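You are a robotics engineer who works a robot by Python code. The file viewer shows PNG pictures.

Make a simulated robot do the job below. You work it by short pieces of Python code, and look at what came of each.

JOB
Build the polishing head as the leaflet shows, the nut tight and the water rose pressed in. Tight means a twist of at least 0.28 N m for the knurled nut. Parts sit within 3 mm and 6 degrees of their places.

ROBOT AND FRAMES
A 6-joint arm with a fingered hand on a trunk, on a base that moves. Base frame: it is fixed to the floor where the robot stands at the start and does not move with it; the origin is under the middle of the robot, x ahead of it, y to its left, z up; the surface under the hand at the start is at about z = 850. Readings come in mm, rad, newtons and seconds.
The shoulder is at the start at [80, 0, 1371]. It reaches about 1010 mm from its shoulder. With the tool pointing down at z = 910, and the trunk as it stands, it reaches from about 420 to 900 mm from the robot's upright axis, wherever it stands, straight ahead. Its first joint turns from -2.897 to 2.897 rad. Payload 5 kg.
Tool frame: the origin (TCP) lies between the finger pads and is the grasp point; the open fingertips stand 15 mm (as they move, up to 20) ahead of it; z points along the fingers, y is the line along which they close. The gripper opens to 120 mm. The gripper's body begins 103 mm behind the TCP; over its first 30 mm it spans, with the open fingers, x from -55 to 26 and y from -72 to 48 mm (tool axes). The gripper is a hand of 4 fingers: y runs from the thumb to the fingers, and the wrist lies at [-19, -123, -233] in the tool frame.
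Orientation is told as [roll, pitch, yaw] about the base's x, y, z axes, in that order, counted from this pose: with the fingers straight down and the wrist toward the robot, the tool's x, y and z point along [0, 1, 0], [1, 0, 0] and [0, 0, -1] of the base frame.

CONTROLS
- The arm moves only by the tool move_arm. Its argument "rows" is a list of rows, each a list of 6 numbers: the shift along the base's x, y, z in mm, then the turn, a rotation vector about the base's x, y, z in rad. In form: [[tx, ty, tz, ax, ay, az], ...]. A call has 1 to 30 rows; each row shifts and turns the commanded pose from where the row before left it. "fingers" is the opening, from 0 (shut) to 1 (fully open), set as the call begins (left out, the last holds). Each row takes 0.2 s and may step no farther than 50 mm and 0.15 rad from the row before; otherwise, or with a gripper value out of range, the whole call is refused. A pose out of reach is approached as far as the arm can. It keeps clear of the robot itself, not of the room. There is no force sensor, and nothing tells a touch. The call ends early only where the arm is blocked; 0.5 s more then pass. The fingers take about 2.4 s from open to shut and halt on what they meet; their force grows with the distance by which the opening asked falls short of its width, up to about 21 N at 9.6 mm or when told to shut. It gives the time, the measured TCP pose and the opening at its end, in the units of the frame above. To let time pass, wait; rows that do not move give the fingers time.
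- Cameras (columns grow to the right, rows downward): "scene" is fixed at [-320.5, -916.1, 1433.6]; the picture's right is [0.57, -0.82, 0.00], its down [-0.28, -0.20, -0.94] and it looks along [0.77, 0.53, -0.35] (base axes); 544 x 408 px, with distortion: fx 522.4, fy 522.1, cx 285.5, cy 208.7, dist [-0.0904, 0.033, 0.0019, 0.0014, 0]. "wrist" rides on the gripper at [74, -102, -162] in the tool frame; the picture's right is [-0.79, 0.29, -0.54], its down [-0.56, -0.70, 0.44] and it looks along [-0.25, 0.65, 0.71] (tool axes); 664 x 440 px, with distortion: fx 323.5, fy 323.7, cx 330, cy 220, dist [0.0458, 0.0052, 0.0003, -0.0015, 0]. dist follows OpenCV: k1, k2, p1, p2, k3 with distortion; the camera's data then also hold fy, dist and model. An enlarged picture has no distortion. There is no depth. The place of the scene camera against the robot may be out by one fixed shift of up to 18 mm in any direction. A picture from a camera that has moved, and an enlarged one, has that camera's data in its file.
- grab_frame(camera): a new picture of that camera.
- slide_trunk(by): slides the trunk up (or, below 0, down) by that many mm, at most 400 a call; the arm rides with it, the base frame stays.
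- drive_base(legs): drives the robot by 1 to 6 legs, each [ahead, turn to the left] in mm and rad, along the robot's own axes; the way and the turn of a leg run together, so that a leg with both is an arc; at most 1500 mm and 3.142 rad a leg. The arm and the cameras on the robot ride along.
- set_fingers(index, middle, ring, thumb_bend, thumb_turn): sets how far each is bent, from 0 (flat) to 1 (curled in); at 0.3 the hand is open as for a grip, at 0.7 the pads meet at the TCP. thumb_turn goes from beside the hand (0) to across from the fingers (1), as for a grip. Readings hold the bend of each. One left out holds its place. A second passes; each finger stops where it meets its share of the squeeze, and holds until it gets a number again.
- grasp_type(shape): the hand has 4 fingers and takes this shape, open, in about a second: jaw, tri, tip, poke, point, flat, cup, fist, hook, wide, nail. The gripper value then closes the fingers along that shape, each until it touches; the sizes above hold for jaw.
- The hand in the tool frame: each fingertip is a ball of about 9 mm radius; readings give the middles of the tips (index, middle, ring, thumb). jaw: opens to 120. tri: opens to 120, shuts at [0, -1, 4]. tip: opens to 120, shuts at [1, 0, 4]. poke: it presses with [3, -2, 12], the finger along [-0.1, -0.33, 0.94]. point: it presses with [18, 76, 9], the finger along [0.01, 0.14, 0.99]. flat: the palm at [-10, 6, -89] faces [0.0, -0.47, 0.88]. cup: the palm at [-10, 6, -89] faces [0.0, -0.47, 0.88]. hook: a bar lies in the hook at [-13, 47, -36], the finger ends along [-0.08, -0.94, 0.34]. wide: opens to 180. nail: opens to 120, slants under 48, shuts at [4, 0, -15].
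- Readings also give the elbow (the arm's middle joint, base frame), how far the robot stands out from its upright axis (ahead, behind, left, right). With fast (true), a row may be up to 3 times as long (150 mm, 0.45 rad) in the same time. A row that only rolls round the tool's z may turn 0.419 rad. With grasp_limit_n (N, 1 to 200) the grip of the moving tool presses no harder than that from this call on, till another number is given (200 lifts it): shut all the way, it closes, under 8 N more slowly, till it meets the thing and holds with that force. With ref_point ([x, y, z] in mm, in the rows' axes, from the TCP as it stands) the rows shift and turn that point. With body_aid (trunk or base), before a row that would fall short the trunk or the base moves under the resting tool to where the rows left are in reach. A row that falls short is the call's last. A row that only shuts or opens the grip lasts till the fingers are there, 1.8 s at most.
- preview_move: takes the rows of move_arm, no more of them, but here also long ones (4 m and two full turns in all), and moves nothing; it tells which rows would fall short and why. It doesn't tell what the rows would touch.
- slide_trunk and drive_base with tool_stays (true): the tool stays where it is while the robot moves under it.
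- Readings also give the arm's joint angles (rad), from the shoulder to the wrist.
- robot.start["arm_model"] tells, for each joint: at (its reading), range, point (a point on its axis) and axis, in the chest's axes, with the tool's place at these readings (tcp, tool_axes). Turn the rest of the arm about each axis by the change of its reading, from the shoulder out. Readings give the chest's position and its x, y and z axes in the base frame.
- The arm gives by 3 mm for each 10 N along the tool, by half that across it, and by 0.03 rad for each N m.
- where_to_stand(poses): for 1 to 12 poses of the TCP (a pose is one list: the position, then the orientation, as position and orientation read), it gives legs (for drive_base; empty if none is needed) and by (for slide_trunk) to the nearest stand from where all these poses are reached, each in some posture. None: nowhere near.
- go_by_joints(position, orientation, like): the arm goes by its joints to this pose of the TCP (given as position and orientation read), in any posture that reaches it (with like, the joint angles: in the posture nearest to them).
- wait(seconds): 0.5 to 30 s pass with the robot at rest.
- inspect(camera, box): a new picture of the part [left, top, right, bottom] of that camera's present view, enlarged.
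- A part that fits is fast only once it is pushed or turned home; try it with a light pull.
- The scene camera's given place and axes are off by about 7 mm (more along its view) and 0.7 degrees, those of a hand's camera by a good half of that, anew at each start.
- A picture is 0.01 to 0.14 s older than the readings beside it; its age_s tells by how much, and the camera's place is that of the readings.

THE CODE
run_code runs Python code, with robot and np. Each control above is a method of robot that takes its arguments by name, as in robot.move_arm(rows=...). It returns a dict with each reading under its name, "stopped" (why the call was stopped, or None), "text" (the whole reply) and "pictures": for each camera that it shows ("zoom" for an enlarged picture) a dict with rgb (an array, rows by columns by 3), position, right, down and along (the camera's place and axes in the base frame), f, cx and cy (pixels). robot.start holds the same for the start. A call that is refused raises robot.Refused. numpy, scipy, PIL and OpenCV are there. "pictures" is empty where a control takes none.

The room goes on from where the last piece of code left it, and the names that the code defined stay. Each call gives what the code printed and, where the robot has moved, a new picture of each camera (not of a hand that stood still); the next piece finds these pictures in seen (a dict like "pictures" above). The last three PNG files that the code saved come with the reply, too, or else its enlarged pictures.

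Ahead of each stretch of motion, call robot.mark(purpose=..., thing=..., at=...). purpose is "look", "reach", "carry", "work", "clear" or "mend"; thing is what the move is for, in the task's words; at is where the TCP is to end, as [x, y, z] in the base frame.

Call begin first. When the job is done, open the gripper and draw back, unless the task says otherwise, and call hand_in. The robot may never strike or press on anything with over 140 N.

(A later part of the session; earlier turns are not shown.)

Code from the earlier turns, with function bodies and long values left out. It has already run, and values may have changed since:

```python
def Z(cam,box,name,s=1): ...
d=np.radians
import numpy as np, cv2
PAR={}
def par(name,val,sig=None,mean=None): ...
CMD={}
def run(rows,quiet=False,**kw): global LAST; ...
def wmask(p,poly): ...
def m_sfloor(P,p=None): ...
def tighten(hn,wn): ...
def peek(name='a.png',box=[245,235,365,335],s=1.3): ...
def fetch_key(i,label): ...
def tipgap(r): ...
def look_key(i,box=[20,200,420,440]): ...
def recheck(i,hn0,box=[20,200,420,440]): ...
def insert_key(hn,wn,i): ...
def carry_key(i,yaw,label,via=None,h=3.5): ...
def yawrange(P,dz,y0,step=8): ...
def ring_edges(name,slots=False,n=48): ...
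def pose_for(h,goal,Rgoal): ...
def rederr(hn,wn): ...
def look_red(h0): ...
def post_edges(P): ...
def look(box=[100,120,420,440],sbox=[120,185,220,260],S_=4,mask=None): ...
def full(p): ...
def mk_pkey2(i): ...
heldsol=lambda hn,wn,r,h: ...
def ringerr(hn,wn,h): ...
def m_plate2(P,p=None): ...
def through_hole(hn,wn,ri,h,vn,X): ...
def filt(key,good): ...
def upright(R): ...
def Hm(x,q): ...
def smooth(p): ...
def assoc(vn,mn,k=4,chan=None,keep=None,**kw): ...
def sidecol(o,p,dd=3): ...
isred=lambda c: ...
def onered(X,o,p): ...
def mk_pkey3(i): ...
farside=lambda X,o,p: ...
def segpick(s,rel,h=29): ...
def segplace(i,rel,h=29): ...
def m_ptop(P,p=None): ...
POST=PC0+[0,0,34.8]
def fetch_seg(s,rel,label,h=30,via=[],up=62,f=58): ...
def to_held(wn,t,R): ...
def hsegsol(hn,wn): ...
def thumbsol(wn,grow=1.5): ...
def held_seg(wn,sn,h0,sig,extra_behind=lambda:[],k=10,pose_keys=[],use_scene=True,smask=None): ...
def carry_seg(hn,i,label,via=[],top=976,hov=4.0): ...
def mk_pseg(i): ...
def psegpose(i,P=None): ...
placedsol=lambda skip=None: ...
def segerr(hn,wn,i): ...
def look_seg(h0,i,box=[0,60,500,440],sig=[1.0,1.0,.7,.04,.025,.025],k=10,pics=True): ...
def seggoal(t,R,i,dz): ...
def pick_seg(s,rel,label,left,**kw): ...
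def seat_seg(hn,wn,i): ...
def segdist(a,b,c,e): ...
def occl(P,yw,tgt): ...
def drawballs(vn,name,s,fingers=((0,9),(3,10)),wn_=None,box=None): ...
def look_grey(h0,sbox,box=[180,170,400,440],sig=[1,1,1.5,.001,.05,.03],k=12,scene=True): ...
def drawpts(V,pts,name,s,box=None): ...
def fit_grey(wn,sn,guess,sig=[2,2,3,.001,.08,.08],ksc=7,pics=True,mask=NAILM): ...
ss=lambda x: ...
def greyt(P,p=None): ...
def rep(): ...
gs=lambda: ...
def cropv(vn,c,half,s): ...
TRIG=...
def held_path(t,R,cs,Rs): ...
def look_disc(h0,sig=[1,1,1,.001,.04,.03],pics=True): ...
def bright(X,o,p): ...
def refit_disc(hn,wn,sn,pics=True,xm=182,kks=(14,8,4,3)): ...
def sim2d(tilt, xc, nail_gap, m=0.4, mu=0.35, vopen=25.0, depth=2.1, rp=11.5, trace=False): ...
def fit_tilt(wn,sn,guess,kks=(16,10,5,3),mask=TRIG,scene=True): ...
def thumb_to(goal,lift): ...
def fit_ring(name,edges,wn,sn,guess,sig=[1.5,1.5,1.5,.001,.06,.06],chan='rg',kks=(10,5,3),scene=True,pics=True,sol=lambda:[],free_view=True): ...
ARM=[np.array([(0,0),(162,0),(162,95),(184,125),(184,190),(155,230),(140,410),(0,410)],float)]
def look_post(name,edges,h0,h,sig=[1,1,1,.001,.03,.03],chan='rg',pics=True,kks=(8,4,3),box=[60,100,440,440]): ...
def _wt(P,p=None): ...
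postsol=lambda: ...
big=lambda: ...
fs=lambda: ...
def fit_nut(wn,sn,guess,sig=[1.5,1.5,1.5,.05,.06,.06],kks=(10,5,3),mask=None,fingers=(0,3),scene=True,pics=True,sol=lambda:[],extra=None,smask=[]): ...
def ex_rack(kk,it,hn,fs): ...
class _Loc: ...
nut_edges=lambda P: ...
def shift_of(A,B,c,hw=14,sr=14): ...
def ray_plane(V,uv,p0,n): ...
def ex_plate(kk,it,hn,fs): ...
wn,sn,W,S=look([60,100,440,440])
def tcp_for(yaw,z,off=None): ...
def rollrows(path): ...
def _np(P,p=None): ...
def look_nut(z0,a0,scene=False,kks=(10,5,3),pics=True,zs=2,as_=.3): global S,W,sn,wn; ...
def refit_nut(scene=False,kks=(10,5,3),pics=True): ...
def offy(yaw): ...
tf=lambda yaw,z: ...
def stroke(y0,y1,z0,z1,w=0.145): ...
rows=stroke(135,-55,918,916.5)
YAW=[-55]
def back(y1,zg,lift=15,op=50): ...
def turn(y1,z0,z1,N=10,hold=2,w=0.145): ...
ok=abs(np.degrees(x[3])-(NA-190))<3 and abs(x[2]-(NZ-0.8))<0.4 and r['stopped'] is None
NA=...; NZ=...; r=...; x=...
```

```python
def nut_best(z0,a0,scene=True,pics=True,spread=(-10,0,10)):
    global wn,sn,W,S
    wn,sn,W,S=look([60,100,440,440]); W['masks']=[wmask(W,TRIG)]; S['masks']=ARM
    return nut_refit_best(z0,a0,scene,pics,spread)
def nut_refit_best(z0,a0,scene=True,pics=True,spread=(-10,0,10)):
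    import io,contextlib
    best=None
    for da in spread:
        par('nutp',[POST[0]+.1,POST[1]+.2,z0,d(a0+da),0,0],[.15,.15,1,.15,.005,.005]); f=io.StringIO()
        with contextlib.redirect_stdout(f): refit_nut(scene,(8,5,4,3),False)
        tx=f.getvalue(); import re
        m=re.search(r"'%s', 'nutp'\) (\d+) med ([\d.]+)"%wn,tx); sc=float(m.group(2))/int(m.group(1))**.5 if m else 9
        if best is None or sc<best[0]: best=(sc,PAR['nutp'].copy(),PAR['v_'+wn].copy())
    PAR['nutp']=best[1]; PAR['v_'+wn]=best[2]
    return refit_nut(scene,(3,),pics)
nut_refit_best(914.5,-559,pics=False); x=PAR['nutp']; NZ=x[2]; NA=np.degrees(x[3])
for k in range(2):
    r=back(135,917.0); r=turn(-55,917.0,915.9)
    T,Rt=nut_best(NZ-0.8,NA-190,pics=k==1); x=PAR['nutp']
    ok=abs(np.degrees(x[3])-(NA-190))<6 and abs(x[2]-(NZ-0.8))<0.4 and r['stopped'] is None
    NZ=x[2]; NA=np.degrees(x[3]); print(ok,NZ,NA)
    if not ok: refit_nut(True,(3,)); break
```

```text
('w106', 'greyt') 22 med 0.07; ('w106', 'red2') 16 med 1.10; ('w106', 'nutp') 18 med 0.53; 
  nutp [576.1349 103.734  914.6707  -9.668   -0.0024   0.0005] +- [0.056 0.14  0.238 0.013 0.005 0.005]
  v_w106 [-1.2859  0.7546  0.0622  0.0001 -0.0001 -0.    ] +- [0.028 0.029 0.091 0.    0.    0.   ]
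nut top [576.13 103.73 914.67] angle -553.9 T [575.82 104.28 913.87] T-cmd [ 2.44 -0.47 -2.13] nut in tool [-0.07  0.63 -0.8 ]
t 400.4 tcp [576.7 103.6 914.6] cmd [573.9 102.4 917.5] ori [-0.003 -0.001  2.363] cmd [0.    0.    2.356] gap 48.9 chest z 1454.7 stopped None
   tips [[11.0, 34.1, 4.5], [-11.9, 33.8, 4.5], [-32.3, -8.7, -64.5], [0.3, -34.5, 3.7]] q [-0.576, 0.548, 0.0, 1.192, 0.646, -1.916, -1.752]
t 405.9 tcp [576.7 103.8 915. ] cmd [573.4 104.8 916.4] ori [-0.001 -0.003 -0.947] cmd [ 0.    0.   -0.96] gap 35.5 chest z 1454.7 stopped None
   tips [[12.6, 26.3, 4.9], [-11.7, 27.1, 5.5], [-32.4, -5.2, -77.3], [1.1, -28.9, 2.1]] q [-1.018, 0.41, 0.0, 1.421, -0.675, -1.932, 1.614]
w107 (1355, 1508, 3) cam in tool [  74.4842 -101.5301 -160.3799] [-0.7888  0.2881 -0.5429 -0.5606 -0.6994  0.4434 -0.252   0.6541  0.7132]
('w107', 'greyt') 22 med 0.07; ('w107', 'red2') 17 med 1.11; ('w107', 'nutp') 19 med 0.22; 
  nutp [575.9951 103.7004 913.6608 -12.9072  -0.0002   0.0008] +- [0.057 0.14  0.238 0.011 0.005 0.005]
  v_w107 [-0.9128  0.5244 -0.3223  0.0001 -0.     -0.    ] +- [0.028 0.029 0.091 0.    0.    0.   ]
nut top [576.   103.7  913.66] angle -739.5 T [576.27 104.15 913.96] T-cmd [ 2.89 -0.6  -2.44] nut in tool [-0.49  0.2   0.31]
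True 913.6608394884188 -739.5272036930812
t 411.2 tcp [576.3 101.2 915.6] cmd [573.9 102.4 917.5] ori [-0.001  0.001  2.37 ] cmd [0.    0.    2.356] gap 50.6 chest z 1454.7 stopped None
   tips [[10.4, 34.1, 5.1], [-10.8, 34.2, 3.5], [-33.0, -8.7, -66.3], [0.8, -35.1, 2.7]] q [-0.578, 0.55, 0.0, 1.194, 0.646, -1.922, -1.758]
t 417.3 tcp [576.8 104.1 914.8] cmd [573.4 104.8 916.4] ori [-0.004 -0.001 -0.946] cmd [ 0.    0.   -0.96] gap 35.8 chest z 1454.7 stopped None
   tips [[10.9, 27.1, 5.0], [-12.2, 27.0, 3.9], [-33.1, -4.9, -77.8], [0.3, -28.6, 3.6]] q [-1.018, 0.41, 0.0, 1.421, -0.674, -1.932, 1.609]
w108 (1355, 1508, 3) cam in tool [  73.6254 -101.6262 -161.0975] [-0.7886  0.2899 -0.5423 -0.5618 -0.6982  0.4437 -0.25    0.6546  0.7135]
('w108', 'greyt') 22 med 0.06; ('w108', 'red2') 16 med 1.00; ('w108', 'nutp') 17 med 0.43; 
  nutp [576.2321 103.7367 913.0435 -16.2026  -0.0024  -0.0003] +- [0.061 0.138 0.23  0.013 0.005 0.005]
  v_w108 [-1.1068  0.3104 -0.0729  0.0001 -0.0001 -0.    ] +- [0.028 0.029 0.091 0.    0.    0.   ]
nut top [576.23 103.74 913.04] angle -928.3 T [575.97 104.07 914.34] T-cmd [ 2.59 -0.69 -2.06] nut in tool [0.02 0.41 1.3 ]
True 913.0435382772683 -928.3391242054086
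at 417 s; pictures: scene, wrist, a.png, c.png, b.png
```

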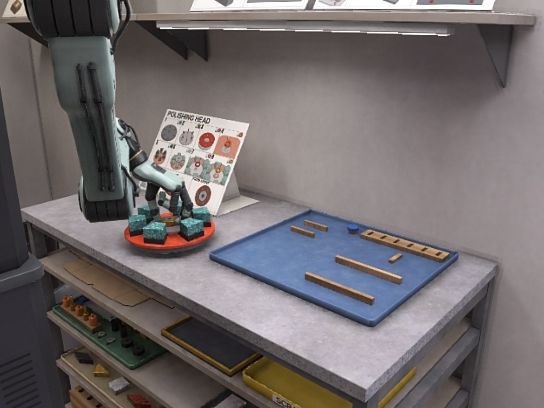

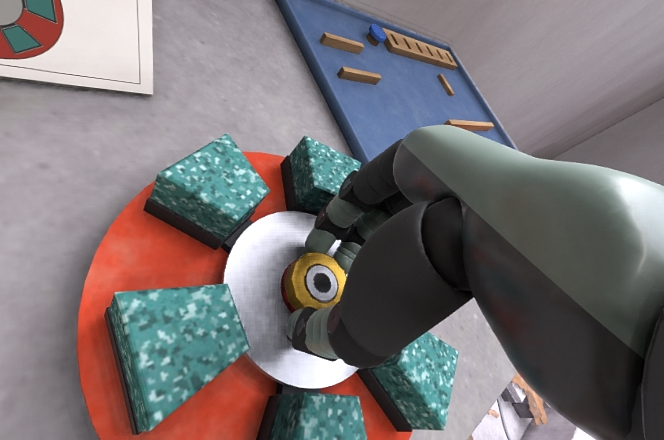

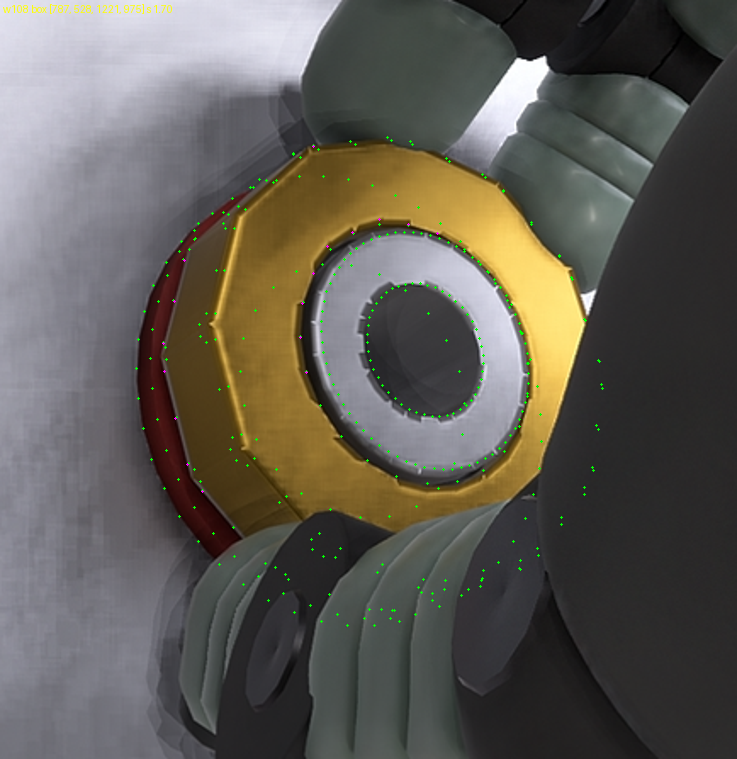

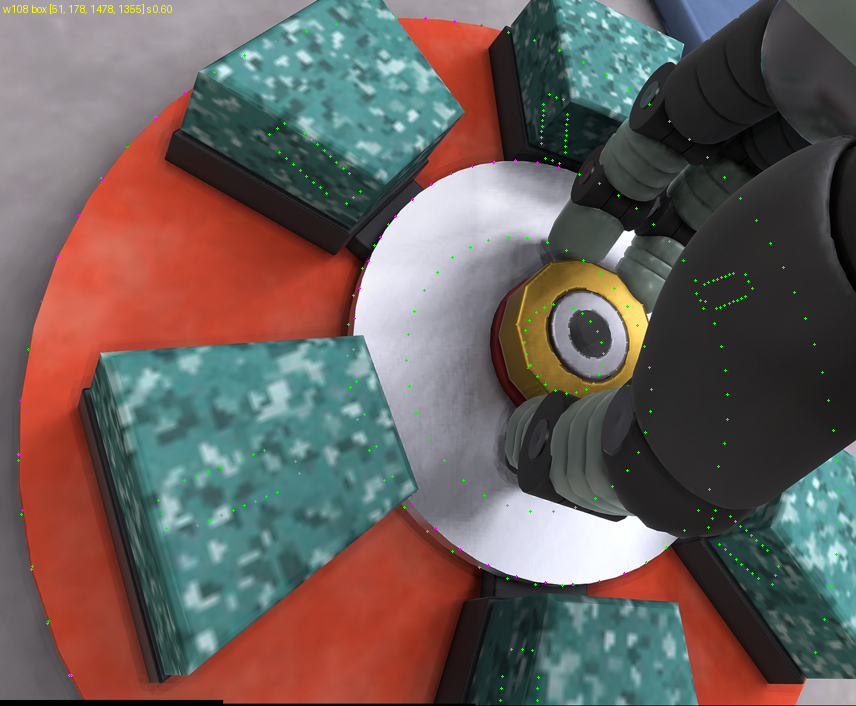

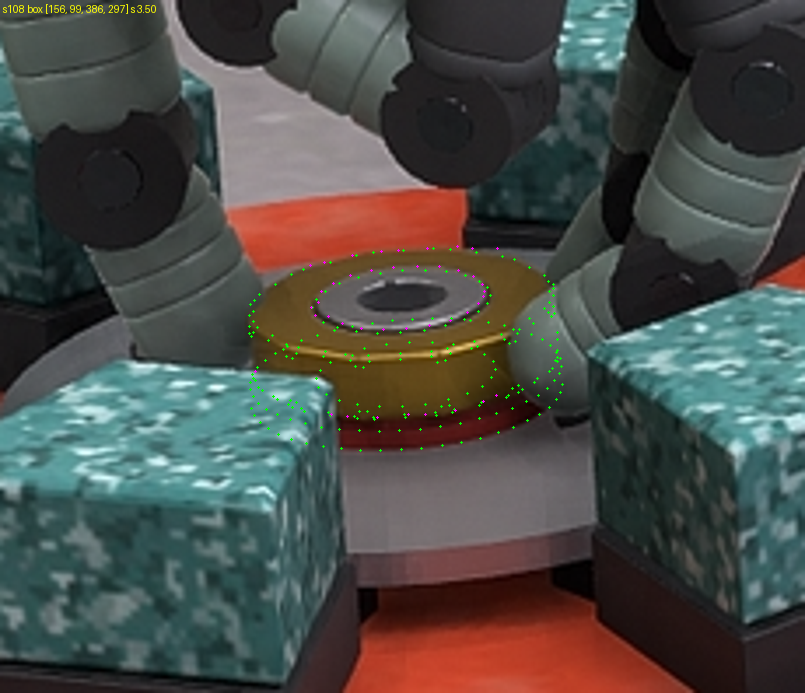

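```python
r=back(135,916.8); r=turn(-55,916.8,916.0)
T,Rt=nut_best(NZ-0.8,NA-188); x=PAR['nutp']; NZ=x[2]; NA=np.degrees(x[3]); print(NZ,NA)
Z('scene',[155,208,187,232],'b.png',1.5)
```

```text
t 422.6 tcp [578.  101.7 916.7] cmd [573.9 102.4 917.3] ori [-0.005  0.001  2.37 ] cmd [0.    0.    2.356] gap 50.0 chest z 1454.7 stopped None
   tips [[11.9, 34.3, 5.3], [-12.7, 33.5, 4.7], [-33.6, -8.1, -66.0], [0.1, -35.3, 3.8]] q [-0.576, 0.548, 0.0, 1.199, 0.646, -1.922, -1.758]
t 428.6 tcp [576.  104.4 916.1] cmd [573.4 104.8 916.5] ori [ 0.    -0.005 -0.944] cmd [ 0.    0.   -0.96] gap 35.3 chest z 1454.7 stopped None
   tips [[12.0, 26.8, 4.3], [-12.3, 27.2, 3.6], [-33.1, -5.4, -78.2], [0.3, -28.4, 3.2]] q [-1.019, 0.41, 0.0, 1.424, -0.675, -1.934, 1.613]
w109 (1355, 1508, 3) cam in tool [  73.2438 -101.3504 -161.7088] [-0.7898  0.2887 -0.5411 -0.5596 -0.7004  0.4431 -0.2511  0.6528  0.7147]
('w109', 'greyt') 22 med 0.07; ('w109', 'red2') 16 med 1.02; ('w109', 'nutp') 24 med 0.21; 
  nutp [575.9891 103.6559 911.8779 -19.504    0.0001   0.0022] +- [0.051 0.137 0.229 0.01  0.004 0.005]
  v_w109 [-0.3595  0.5956 -0.7198  0.0001  0.0001 -0.    ] +- [0.029 0.03  0.093 0.    0.    0.   ]
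nut top [575.99 103.66 911.88] angle -1117.5 T [575.67 104.58 915.18] T-cmd [ 2.29 -0.17 -1.32] nut in tool [-0.29  0.92  3.31]
911.8779084761933 -1117.4953237110387
at 429 s; pictures: scene, wrist, a.png, c.png, b.png
```

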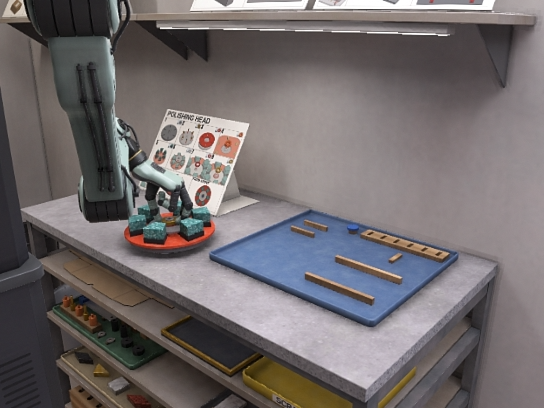

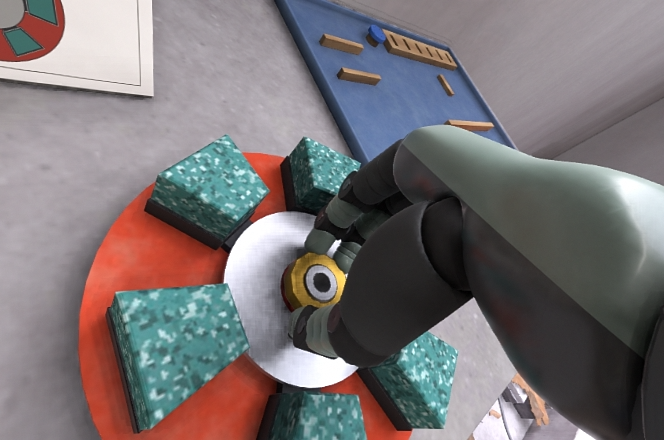

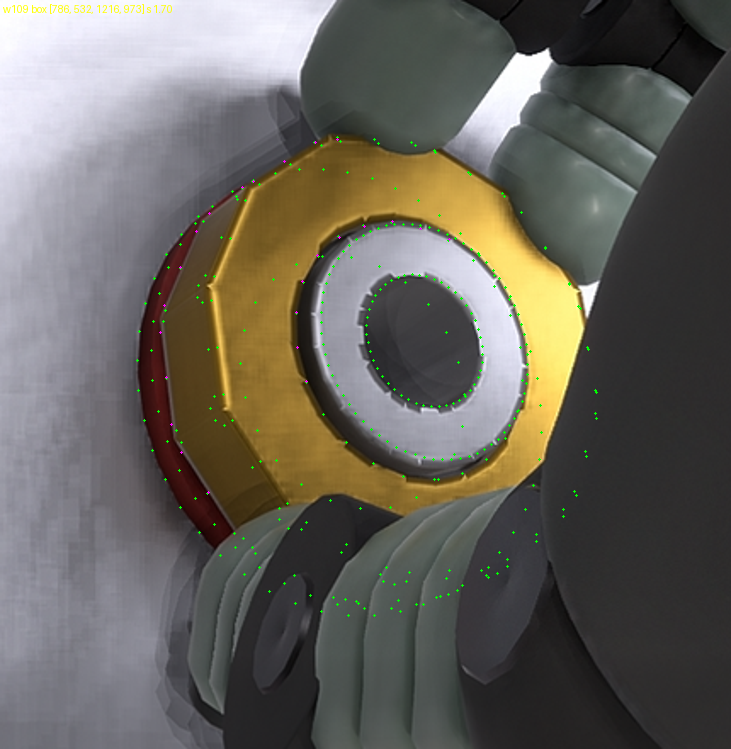

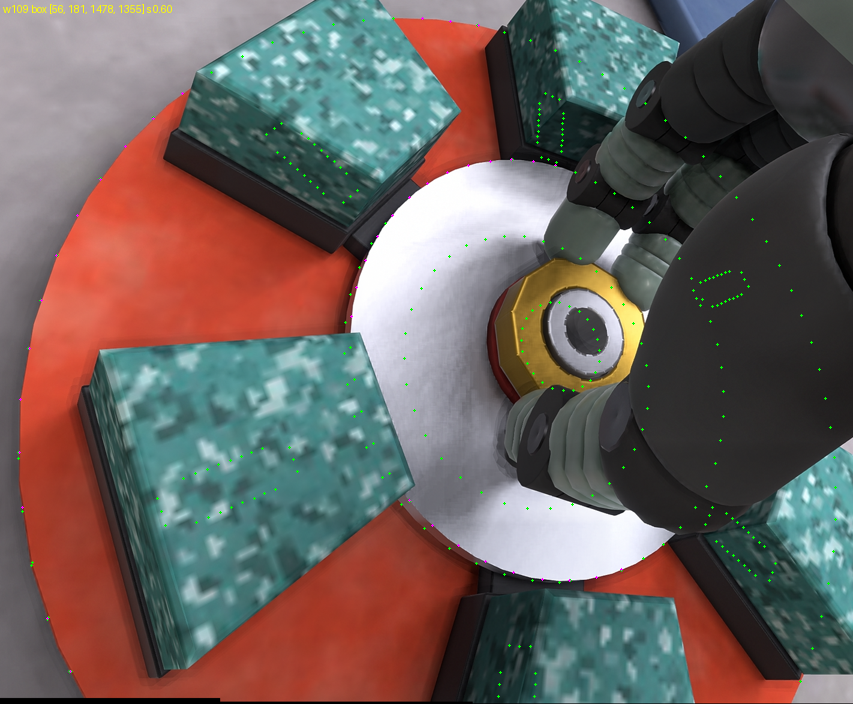

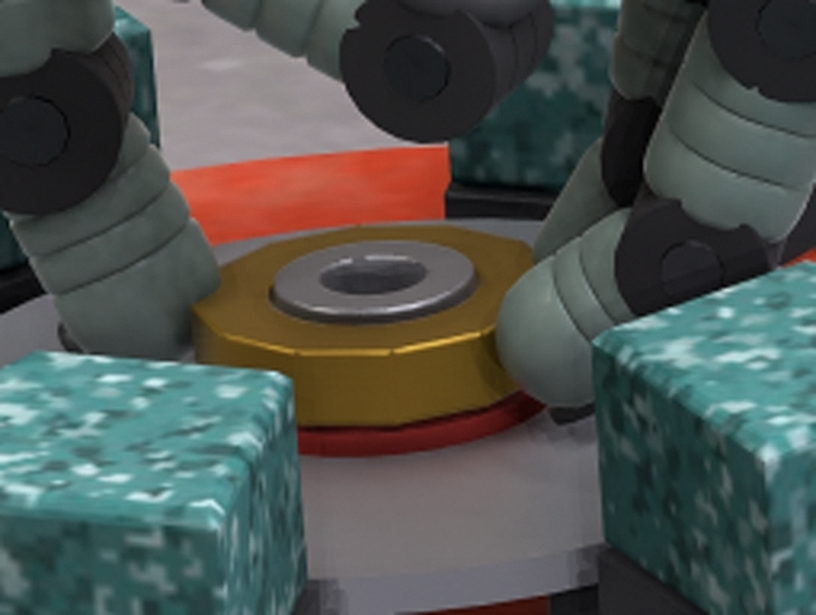

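```python
r=back(135,915.8)
T,Rt=nut_best(912.2,NA,scene=False,spread=(0,)); x=PAR['nutp']
Z('scene',[150,203,192,235],'b.png',1.5)
```

```text
t 434.1 tcp [575.6 101.9 915. ] cmd [573.9 102.4 916.3] ori [-0.002 -0.003  2.372] cmd [0.    0.    2.356] gap 49.4 chest z 1455.9 stopped None
   tips [[11.0, 34.3, 5.3], [-12.7, 34.4, 5.0], [-33.1, -7.8, -65.3], [0.1, -36.4, 4.2]] q [-0.576, 0.546, 0.0, 1.196, 0.646, -1.922, -1.759]
w110 (1355, 1508, 3) cam in tool [  74.5597 -101.865  -161.8558] [-0.7896  0.2897 -0.5409 -0.5595 -0.702   0.4407 -0.2521  0.6506  0.7164]
('w110', 'greyt') 16 med 0.20; ('w110', 'red2') 19 med 0.69; ('w110', 'nutp') 22 med 0.21; 
  nutp [576.0303 103.7141 912.0225 -19.5023  -0.0008  -0.0008] +- [0.07  0.131 0.231 0.011 0.004 0.005]
  v_w110 [ 0.0895  0.9342 -0.7216  0.0002 -0.0001 -0.    ] +- [0.049 0.03  0.115 0.    0.    0.   ]
nut top [576.03 103.71 912.02] angle -1117.4 T [575.56 102.48 914.04] T-cmd [ 1.66  0.09 -2.26] nut in tool [-1.21  0.52  2.02]
at 434 s; pictures: scene, wrist, a.png, c.png, b.png
```

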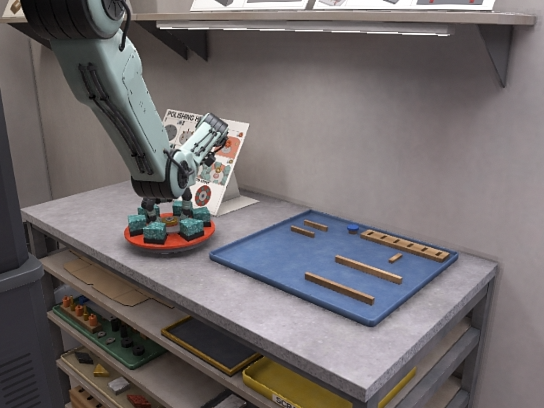

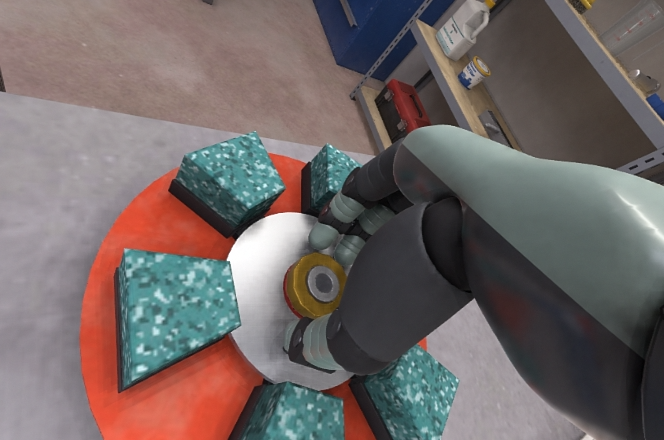

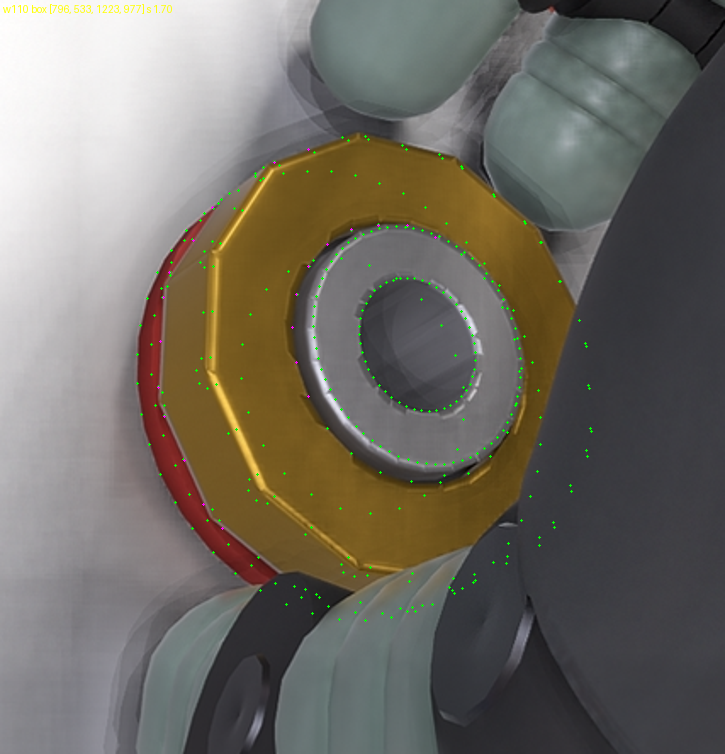

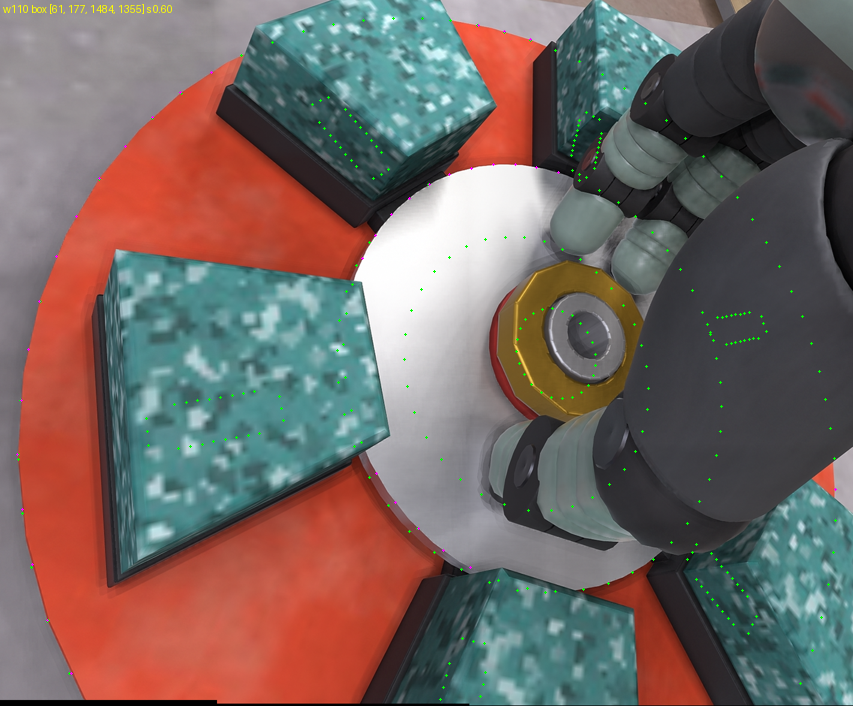

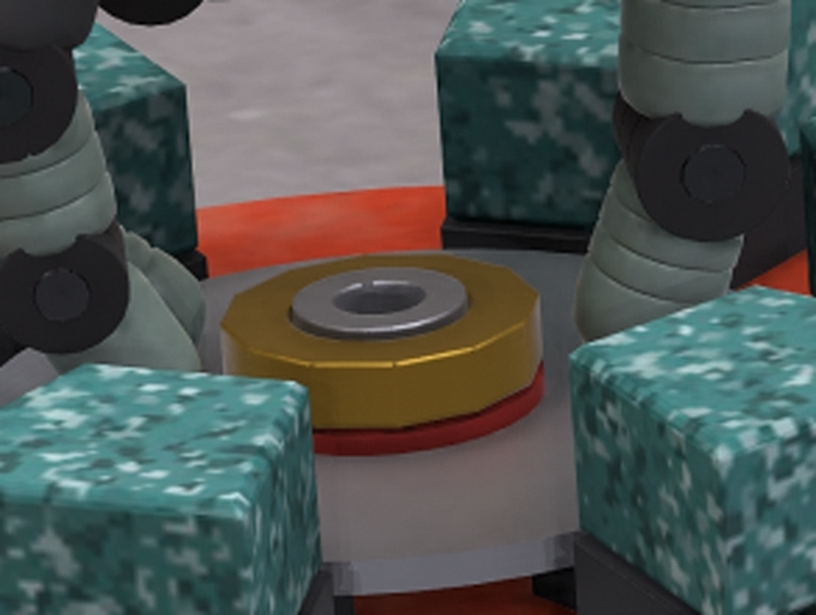

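```python
r=turn(15,915.8,915.5,N=200,hold=6,w=0.13)
T,Rt=nut_best(911.6,NA-120,scene=False,spread=(-10,0,10)); x=PAR['nutp']; print('expected',NA-120,'got',np.degrees(x[3]))
Z('scene',[150,203,192,235],'b.png',1.5)
```

```text
t 440.6 tcp [576.  104.3 914.6] cmd [572.8 104.5 916. ] ori [-0.004 -0.004  0.275] cmd [0.    0.    0.262] gap 34.2 chest z 1455.8 stopped None
   tips [[12.3, 25.9, 5.1], [-10.9, 26.8, 4.5], [-33.7, -4.8, -77.1], [1.2, -27.7, 3.2]] q [-0.853, 0.117, 0.0, 1.84, -0.272, -1.361, 0.415]
w111 (1355, 1508, 3) cam in tool [  73.2582 -101.8359 -162.003 ] [-0.789   0.2866 -0.5435 -0.5598 -0.6998  0.4437 -0.2531  0.6544  0.7126]
('w111', 'greyt') 18 med 0.30; ('w111', 'red2') 18 med 0.26; ('w111', 'nutp') 18 med 0.27; 
  nutp [576.1227 103.7041 911.453  -21.5743  -0.0013   0.001 ] +- [0.14  0.056 0.236 0.013 0.005 0.005]
  v_w111 [-0.5983  0.2796 -0.7556 -0.     -0.0001 -0.    ] +- [0.034 0.029 0.084 0.    0.    0.   ]
nut top [576.12 103.7  911.45] angle -1236.1 T [575.79 104.25 914.  ] T-cmd [ 3.02 -0.23 -2.  ] nut in tool [-0.6   0.15  2.55]
expected -1237.4953237110387 got -1236.1181657262305
at 441 s; pictures: scene, wrist, a.png, c.png, b.png
```

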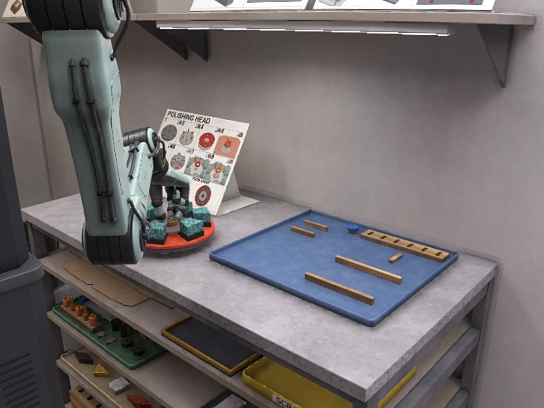

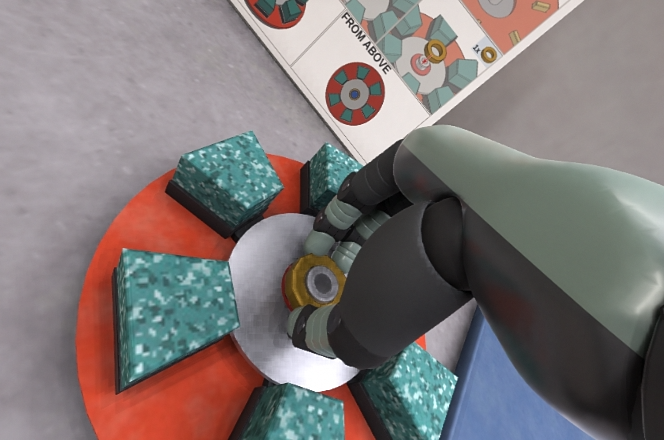

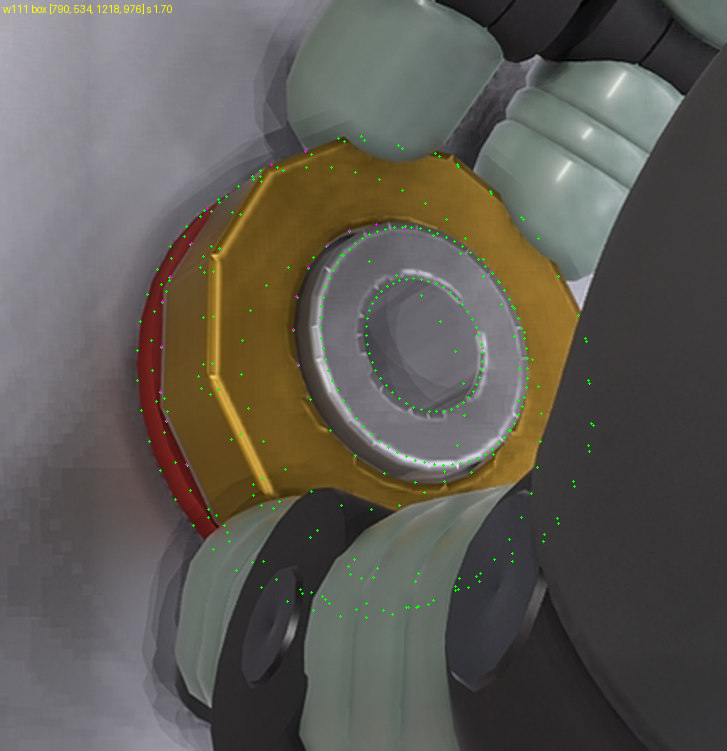

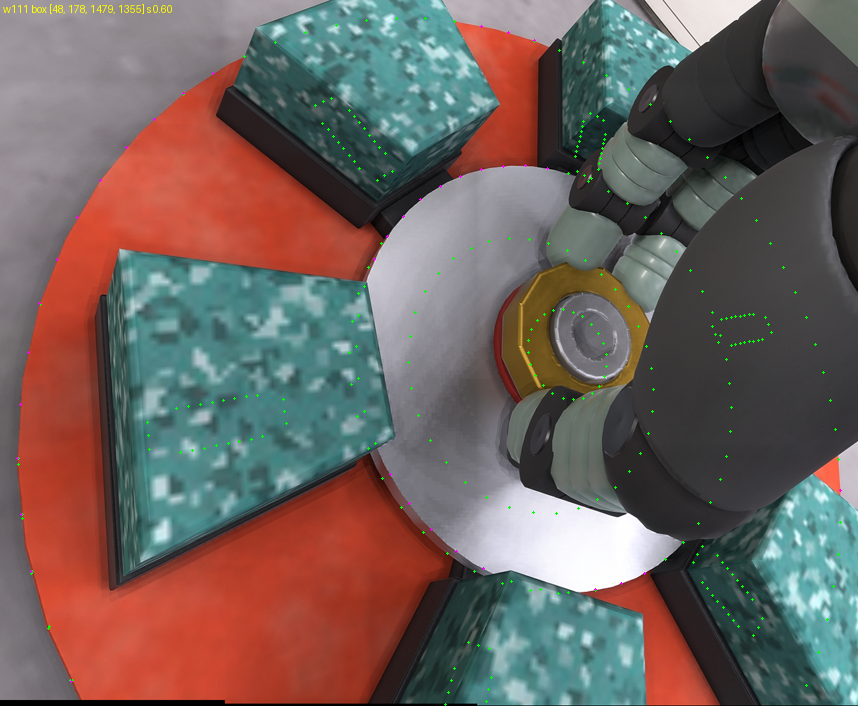

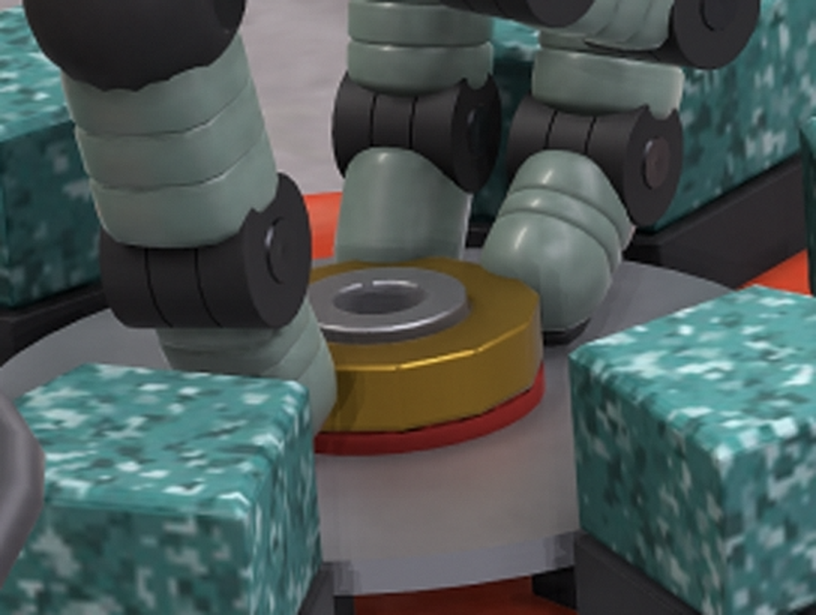

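```python
NA=np.degrees(x[3]); HIST=[(15,NA,wn)]
def more(dy,z=915.5,pics=True):
    global NA
    y1=YAW[0]-dy; rows=stroke(YAW[0],y1,z,z,0.11); r=run(rows); YAW[0]=y1
    T,Rt=nut_best(911.45,NA-dy*0.5,scene=False,spread=(-dy*0.5,0,dy*0.5),pics=pics); a=np.degrees(PAR['nutp'][3])
    print('hand turned',dy,'nut turned',round(NA-a,1)); NA=a; HIST.append((y1,a,wn)); return r
r=more(25)
Z('scene',[150,203,192,235],'b.png',1.5)
```

```text
t 441.9 tcp [576.4 104.5 914.7] cmd [572.9 104.8 916. ] ori [ 0.     0.004 -0.161] cmd [ 0.     0.    -0.175] gap 34.2 chest z 1455.8 stopped None
   tips [[12.3, 25.9, 5.1], [-10.9, 26.8, 4.5], [-33.7, -4.8, -77.1], [1.2, -27.7, 3.2]] q [-0.955, 0.185, 0.0, 1.754, -0.52, -1.545, 0.887]
w112 (1355, 1508, 3) cam in tool [  73.0858 -102.0709 -160.593 ] [-0.7907  0.2882 -0.5402 -0.5589 -0.7001  0.4445 -0.2501  0.6534  0.7146]
('w112', 'greyt') 22 med 0.24; ('w112', 'red2') 21 med 0.78; ('w112', 'nutp') 17 med 0.23; 
  nutp [576.0837 103.631  911.3418 -21.4923  -0.0019   0.0019] +- [0.12  0.089 0.24  0.012 0.005 0.005]
  v_w112 [-0.3895 -0.0339  0.2465 -0.0004 -0.      0.    ] +- [0.03  0.025 0.071 0.    0.    0.   ]
nut top [576.08 103.63 911.34] angle -1231.4 T [576.04 104.28 914.18] T-cmd [ 3.14 -0.48 -1.82] nut in tool [-0.64  0.16  2.83]
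hand turned 25 nut turned -4.7
at 442 s; pictures: scene, wrist, a.png, c.png, b.png
```

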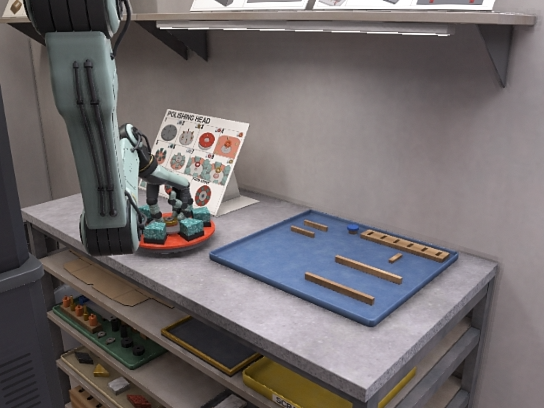

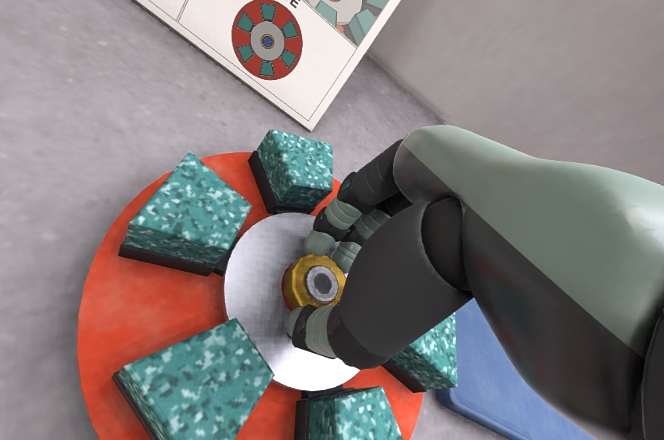

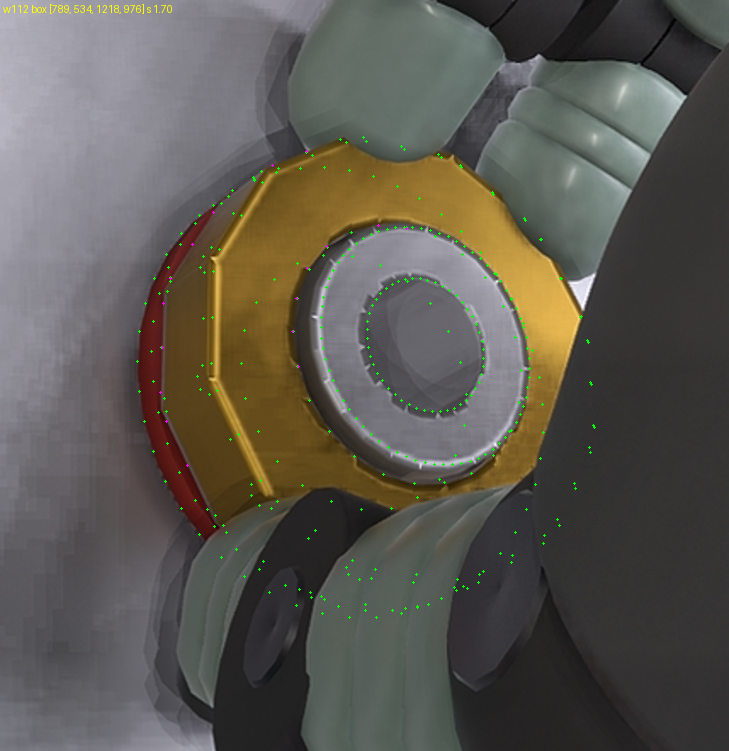

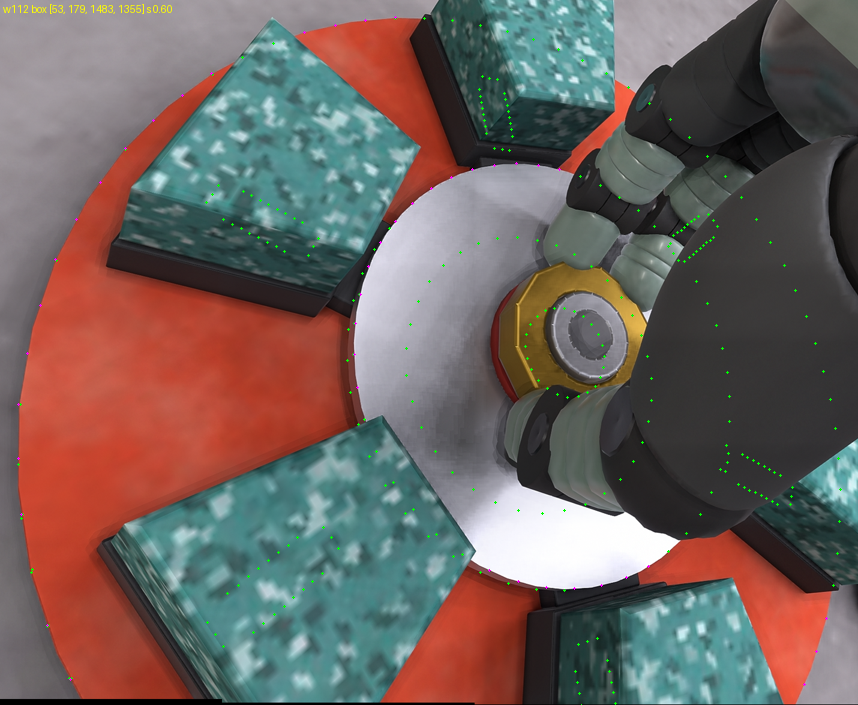

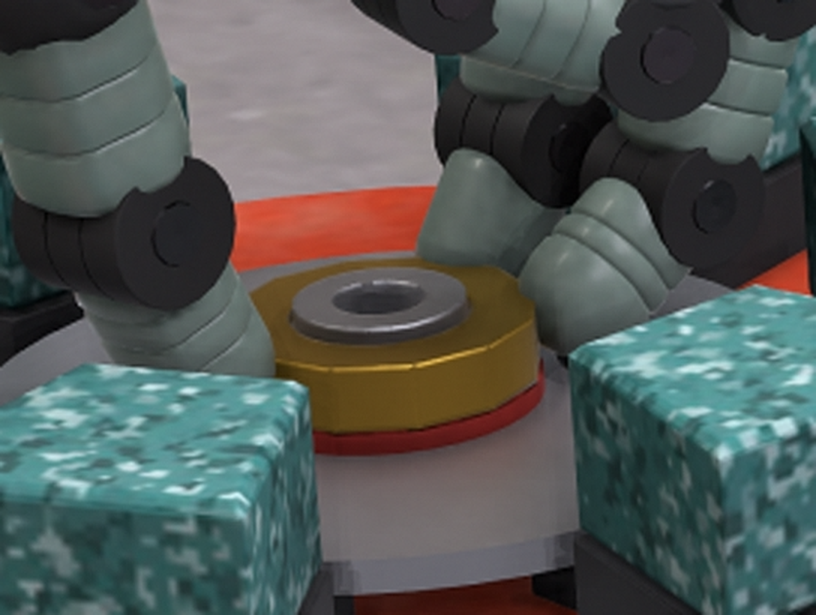

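```python
NA-=30; HIST[-1]=(-10,NA,wn)
def more(dy,z=915.5,pics=True):
    global NA
    y1=YAW[0]-dy; rows=stroke(YAW[0],y1,z,z,0.11); r=run(rows); YAW[0]=y1
    T,Rt=nut_best(911.4,NA-dy*0.5,scene=False,spread=(-dy*0.5,0,dy*0.5),pics=pics); a=np.degrees(PAR['nutp'][3])
    tn=(NA-a-(dy+2))%30+(dy+2)-30
    print('hand turned',dy,'nut turned',round(tn,1)); NA=NA-tn; HIST.append((y1,NA,wn)); return r
r=more(25)
Z('scene',[150,203,192,235],'b.png',1.5)
```

```text
t 443.2 tcp [575.2 104.  915. ] cmd [573.2 104.8 916. ] ori [ 0.002 -0.001 -0.597] cmd [ 0.     0.    -0.611] gap 34.2 chest z 1455.8 stopped None
   tips [[12.3, 25.9, 5.1], [-10.9, 26.8, 4.5], [-33.7, -4.8, -77.1], [1.2, -27.7, 3.2]] q [-1.011, 0.298, 0.0, 1.593, -0.656, -1.766, 1.299]
w113 (1355, 1508, 3) cam in tool [  75.5274 -100.5304 -162.6499] [-0.7889  0.2881 -0.5428 -0.5598 -0.7014  0.4412 -0.2536  0.6519  0.7146]
('w113', 'greyt') 17 med 0.08; ('w113', 'red2') 21 med 0.69; ('w113', 'nutp') 18 med 0.20; 
  nutp [576.109  103.67   911.257  -21.929   -0.0023   0.0022] +- [0.083 0.124 0.237 0.012 0.005 0.005]
  v_w113 [ 0.1218 -0.0861 -1.0976  0.0001 -0.0001 -0.    ] +- [0.035 0.028 0.077 0.    0.    0.   ]
nut top [576.11 103.67 911.26] angle -1256.4 T [576.24 104.09 914.23] T-cmd [ 3.07 -0.72 -1.77] nut in tool [-0.43  0.12  2.97]
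hand turned 25 nut turned 25.0
at 443 s; pictures: scene, wrist, a.png, c.png, b.png
```

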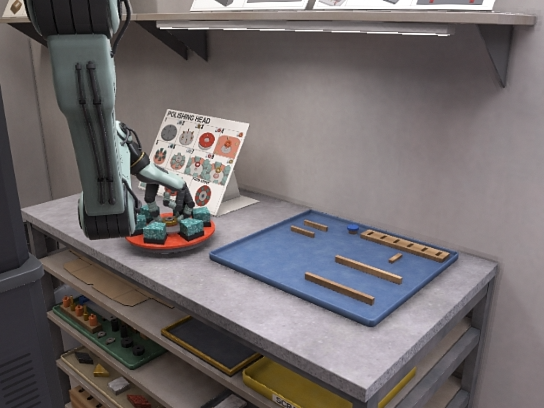

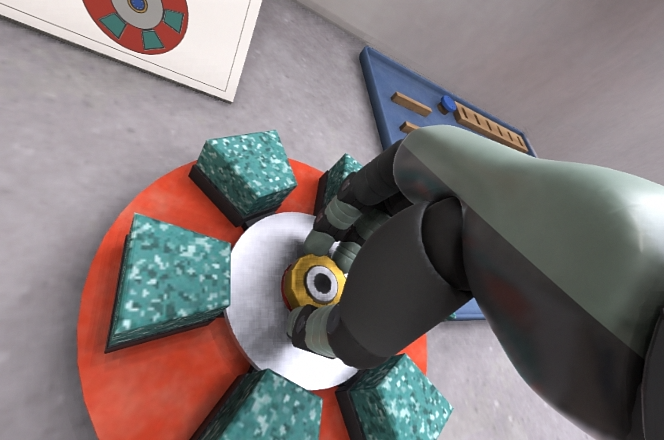

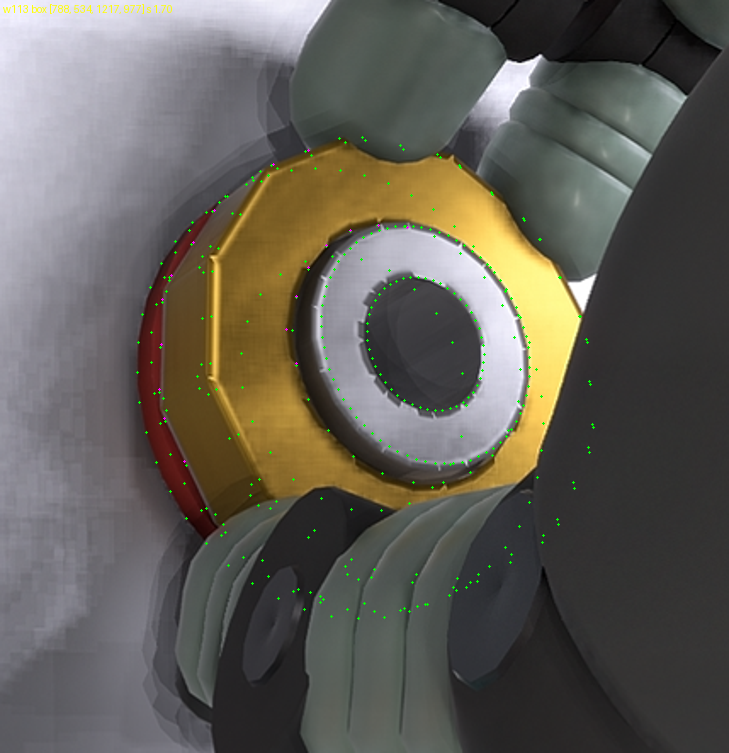

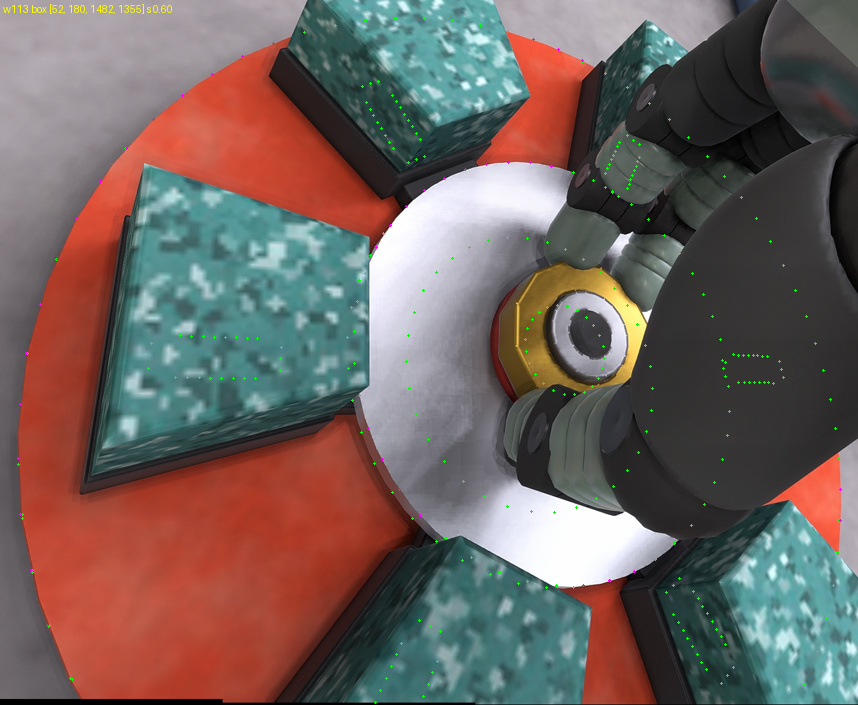

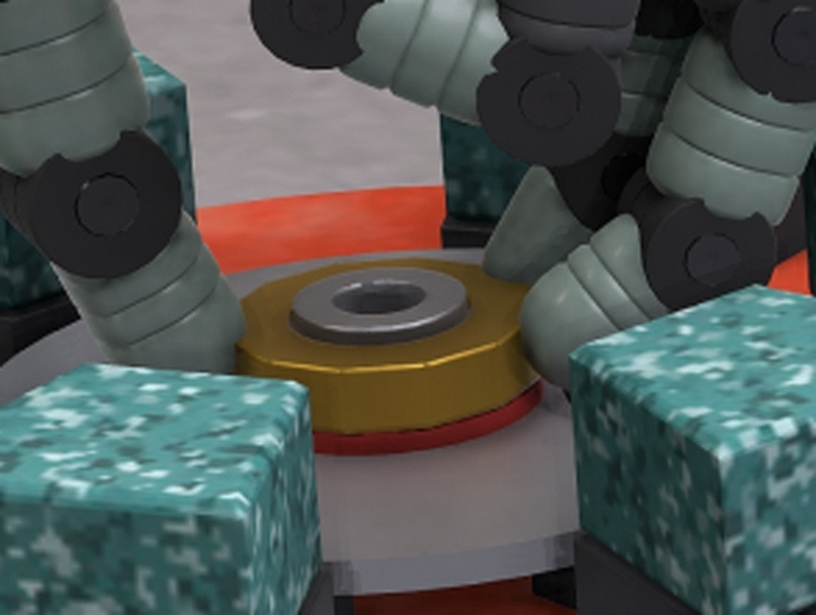

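```python
r=more(20)
Z('scene',[160,212,182,228],'b.png',1.5)
```

```text
t 444.5 tcp [575.5 104.  915. ] cmd [573.4 104.8 916. ] ori [-0.003 -0.003 -0.944] cmd [ 0.    0.   -0.96] gap 34.2 chest z 1455.8 stopped None
   tips [[12.3, 25.9, 5.1], [-10.9, 26.8, 4.5], [-33.7, -4.8, -77.1], [1.2, -27.7, 3.2]] q [-1.018, 0.408, 0.0, 1.424, -0.675, -1.934, 1.607]
w114 (1355, 1508, 3) cam in tool [  74.0101 -101.0145 -161.7265] [-0.7883  0.2886 -0.5433 -0.5614 -0.6986  0.4435 -0.2516  0.6547  0.7128]
('w114', 'greyt') 22 med 0.13; ('w114', 'red2') 17 med 1.28; ('w114', 'nutp') 18 med 0.25; 
  nutp [575.9755 103.6774 911.1345 -22.7931  -0.0003   0.0008] +- [0.059 0.141 0.244 0.013 0.005 0.005]
  v_w114 [ 0.3471  0.5783 -0.8116  0.0002  0.0001 -0.    ] +- [0.029 0.029 0.095 0.    0.    0.   ]
nut top [575.98 103.68 911.13] angle -1305.9 T [576.35 104.01 914.19] T-cmd [ 2.97 -0.74 -1.81] nut in tool [-0.49  0.03  3.06]
hand turned 20 nut turned 19.5
at 445 s; pictures: scene, wrist, a.png, c.png, b.png
```

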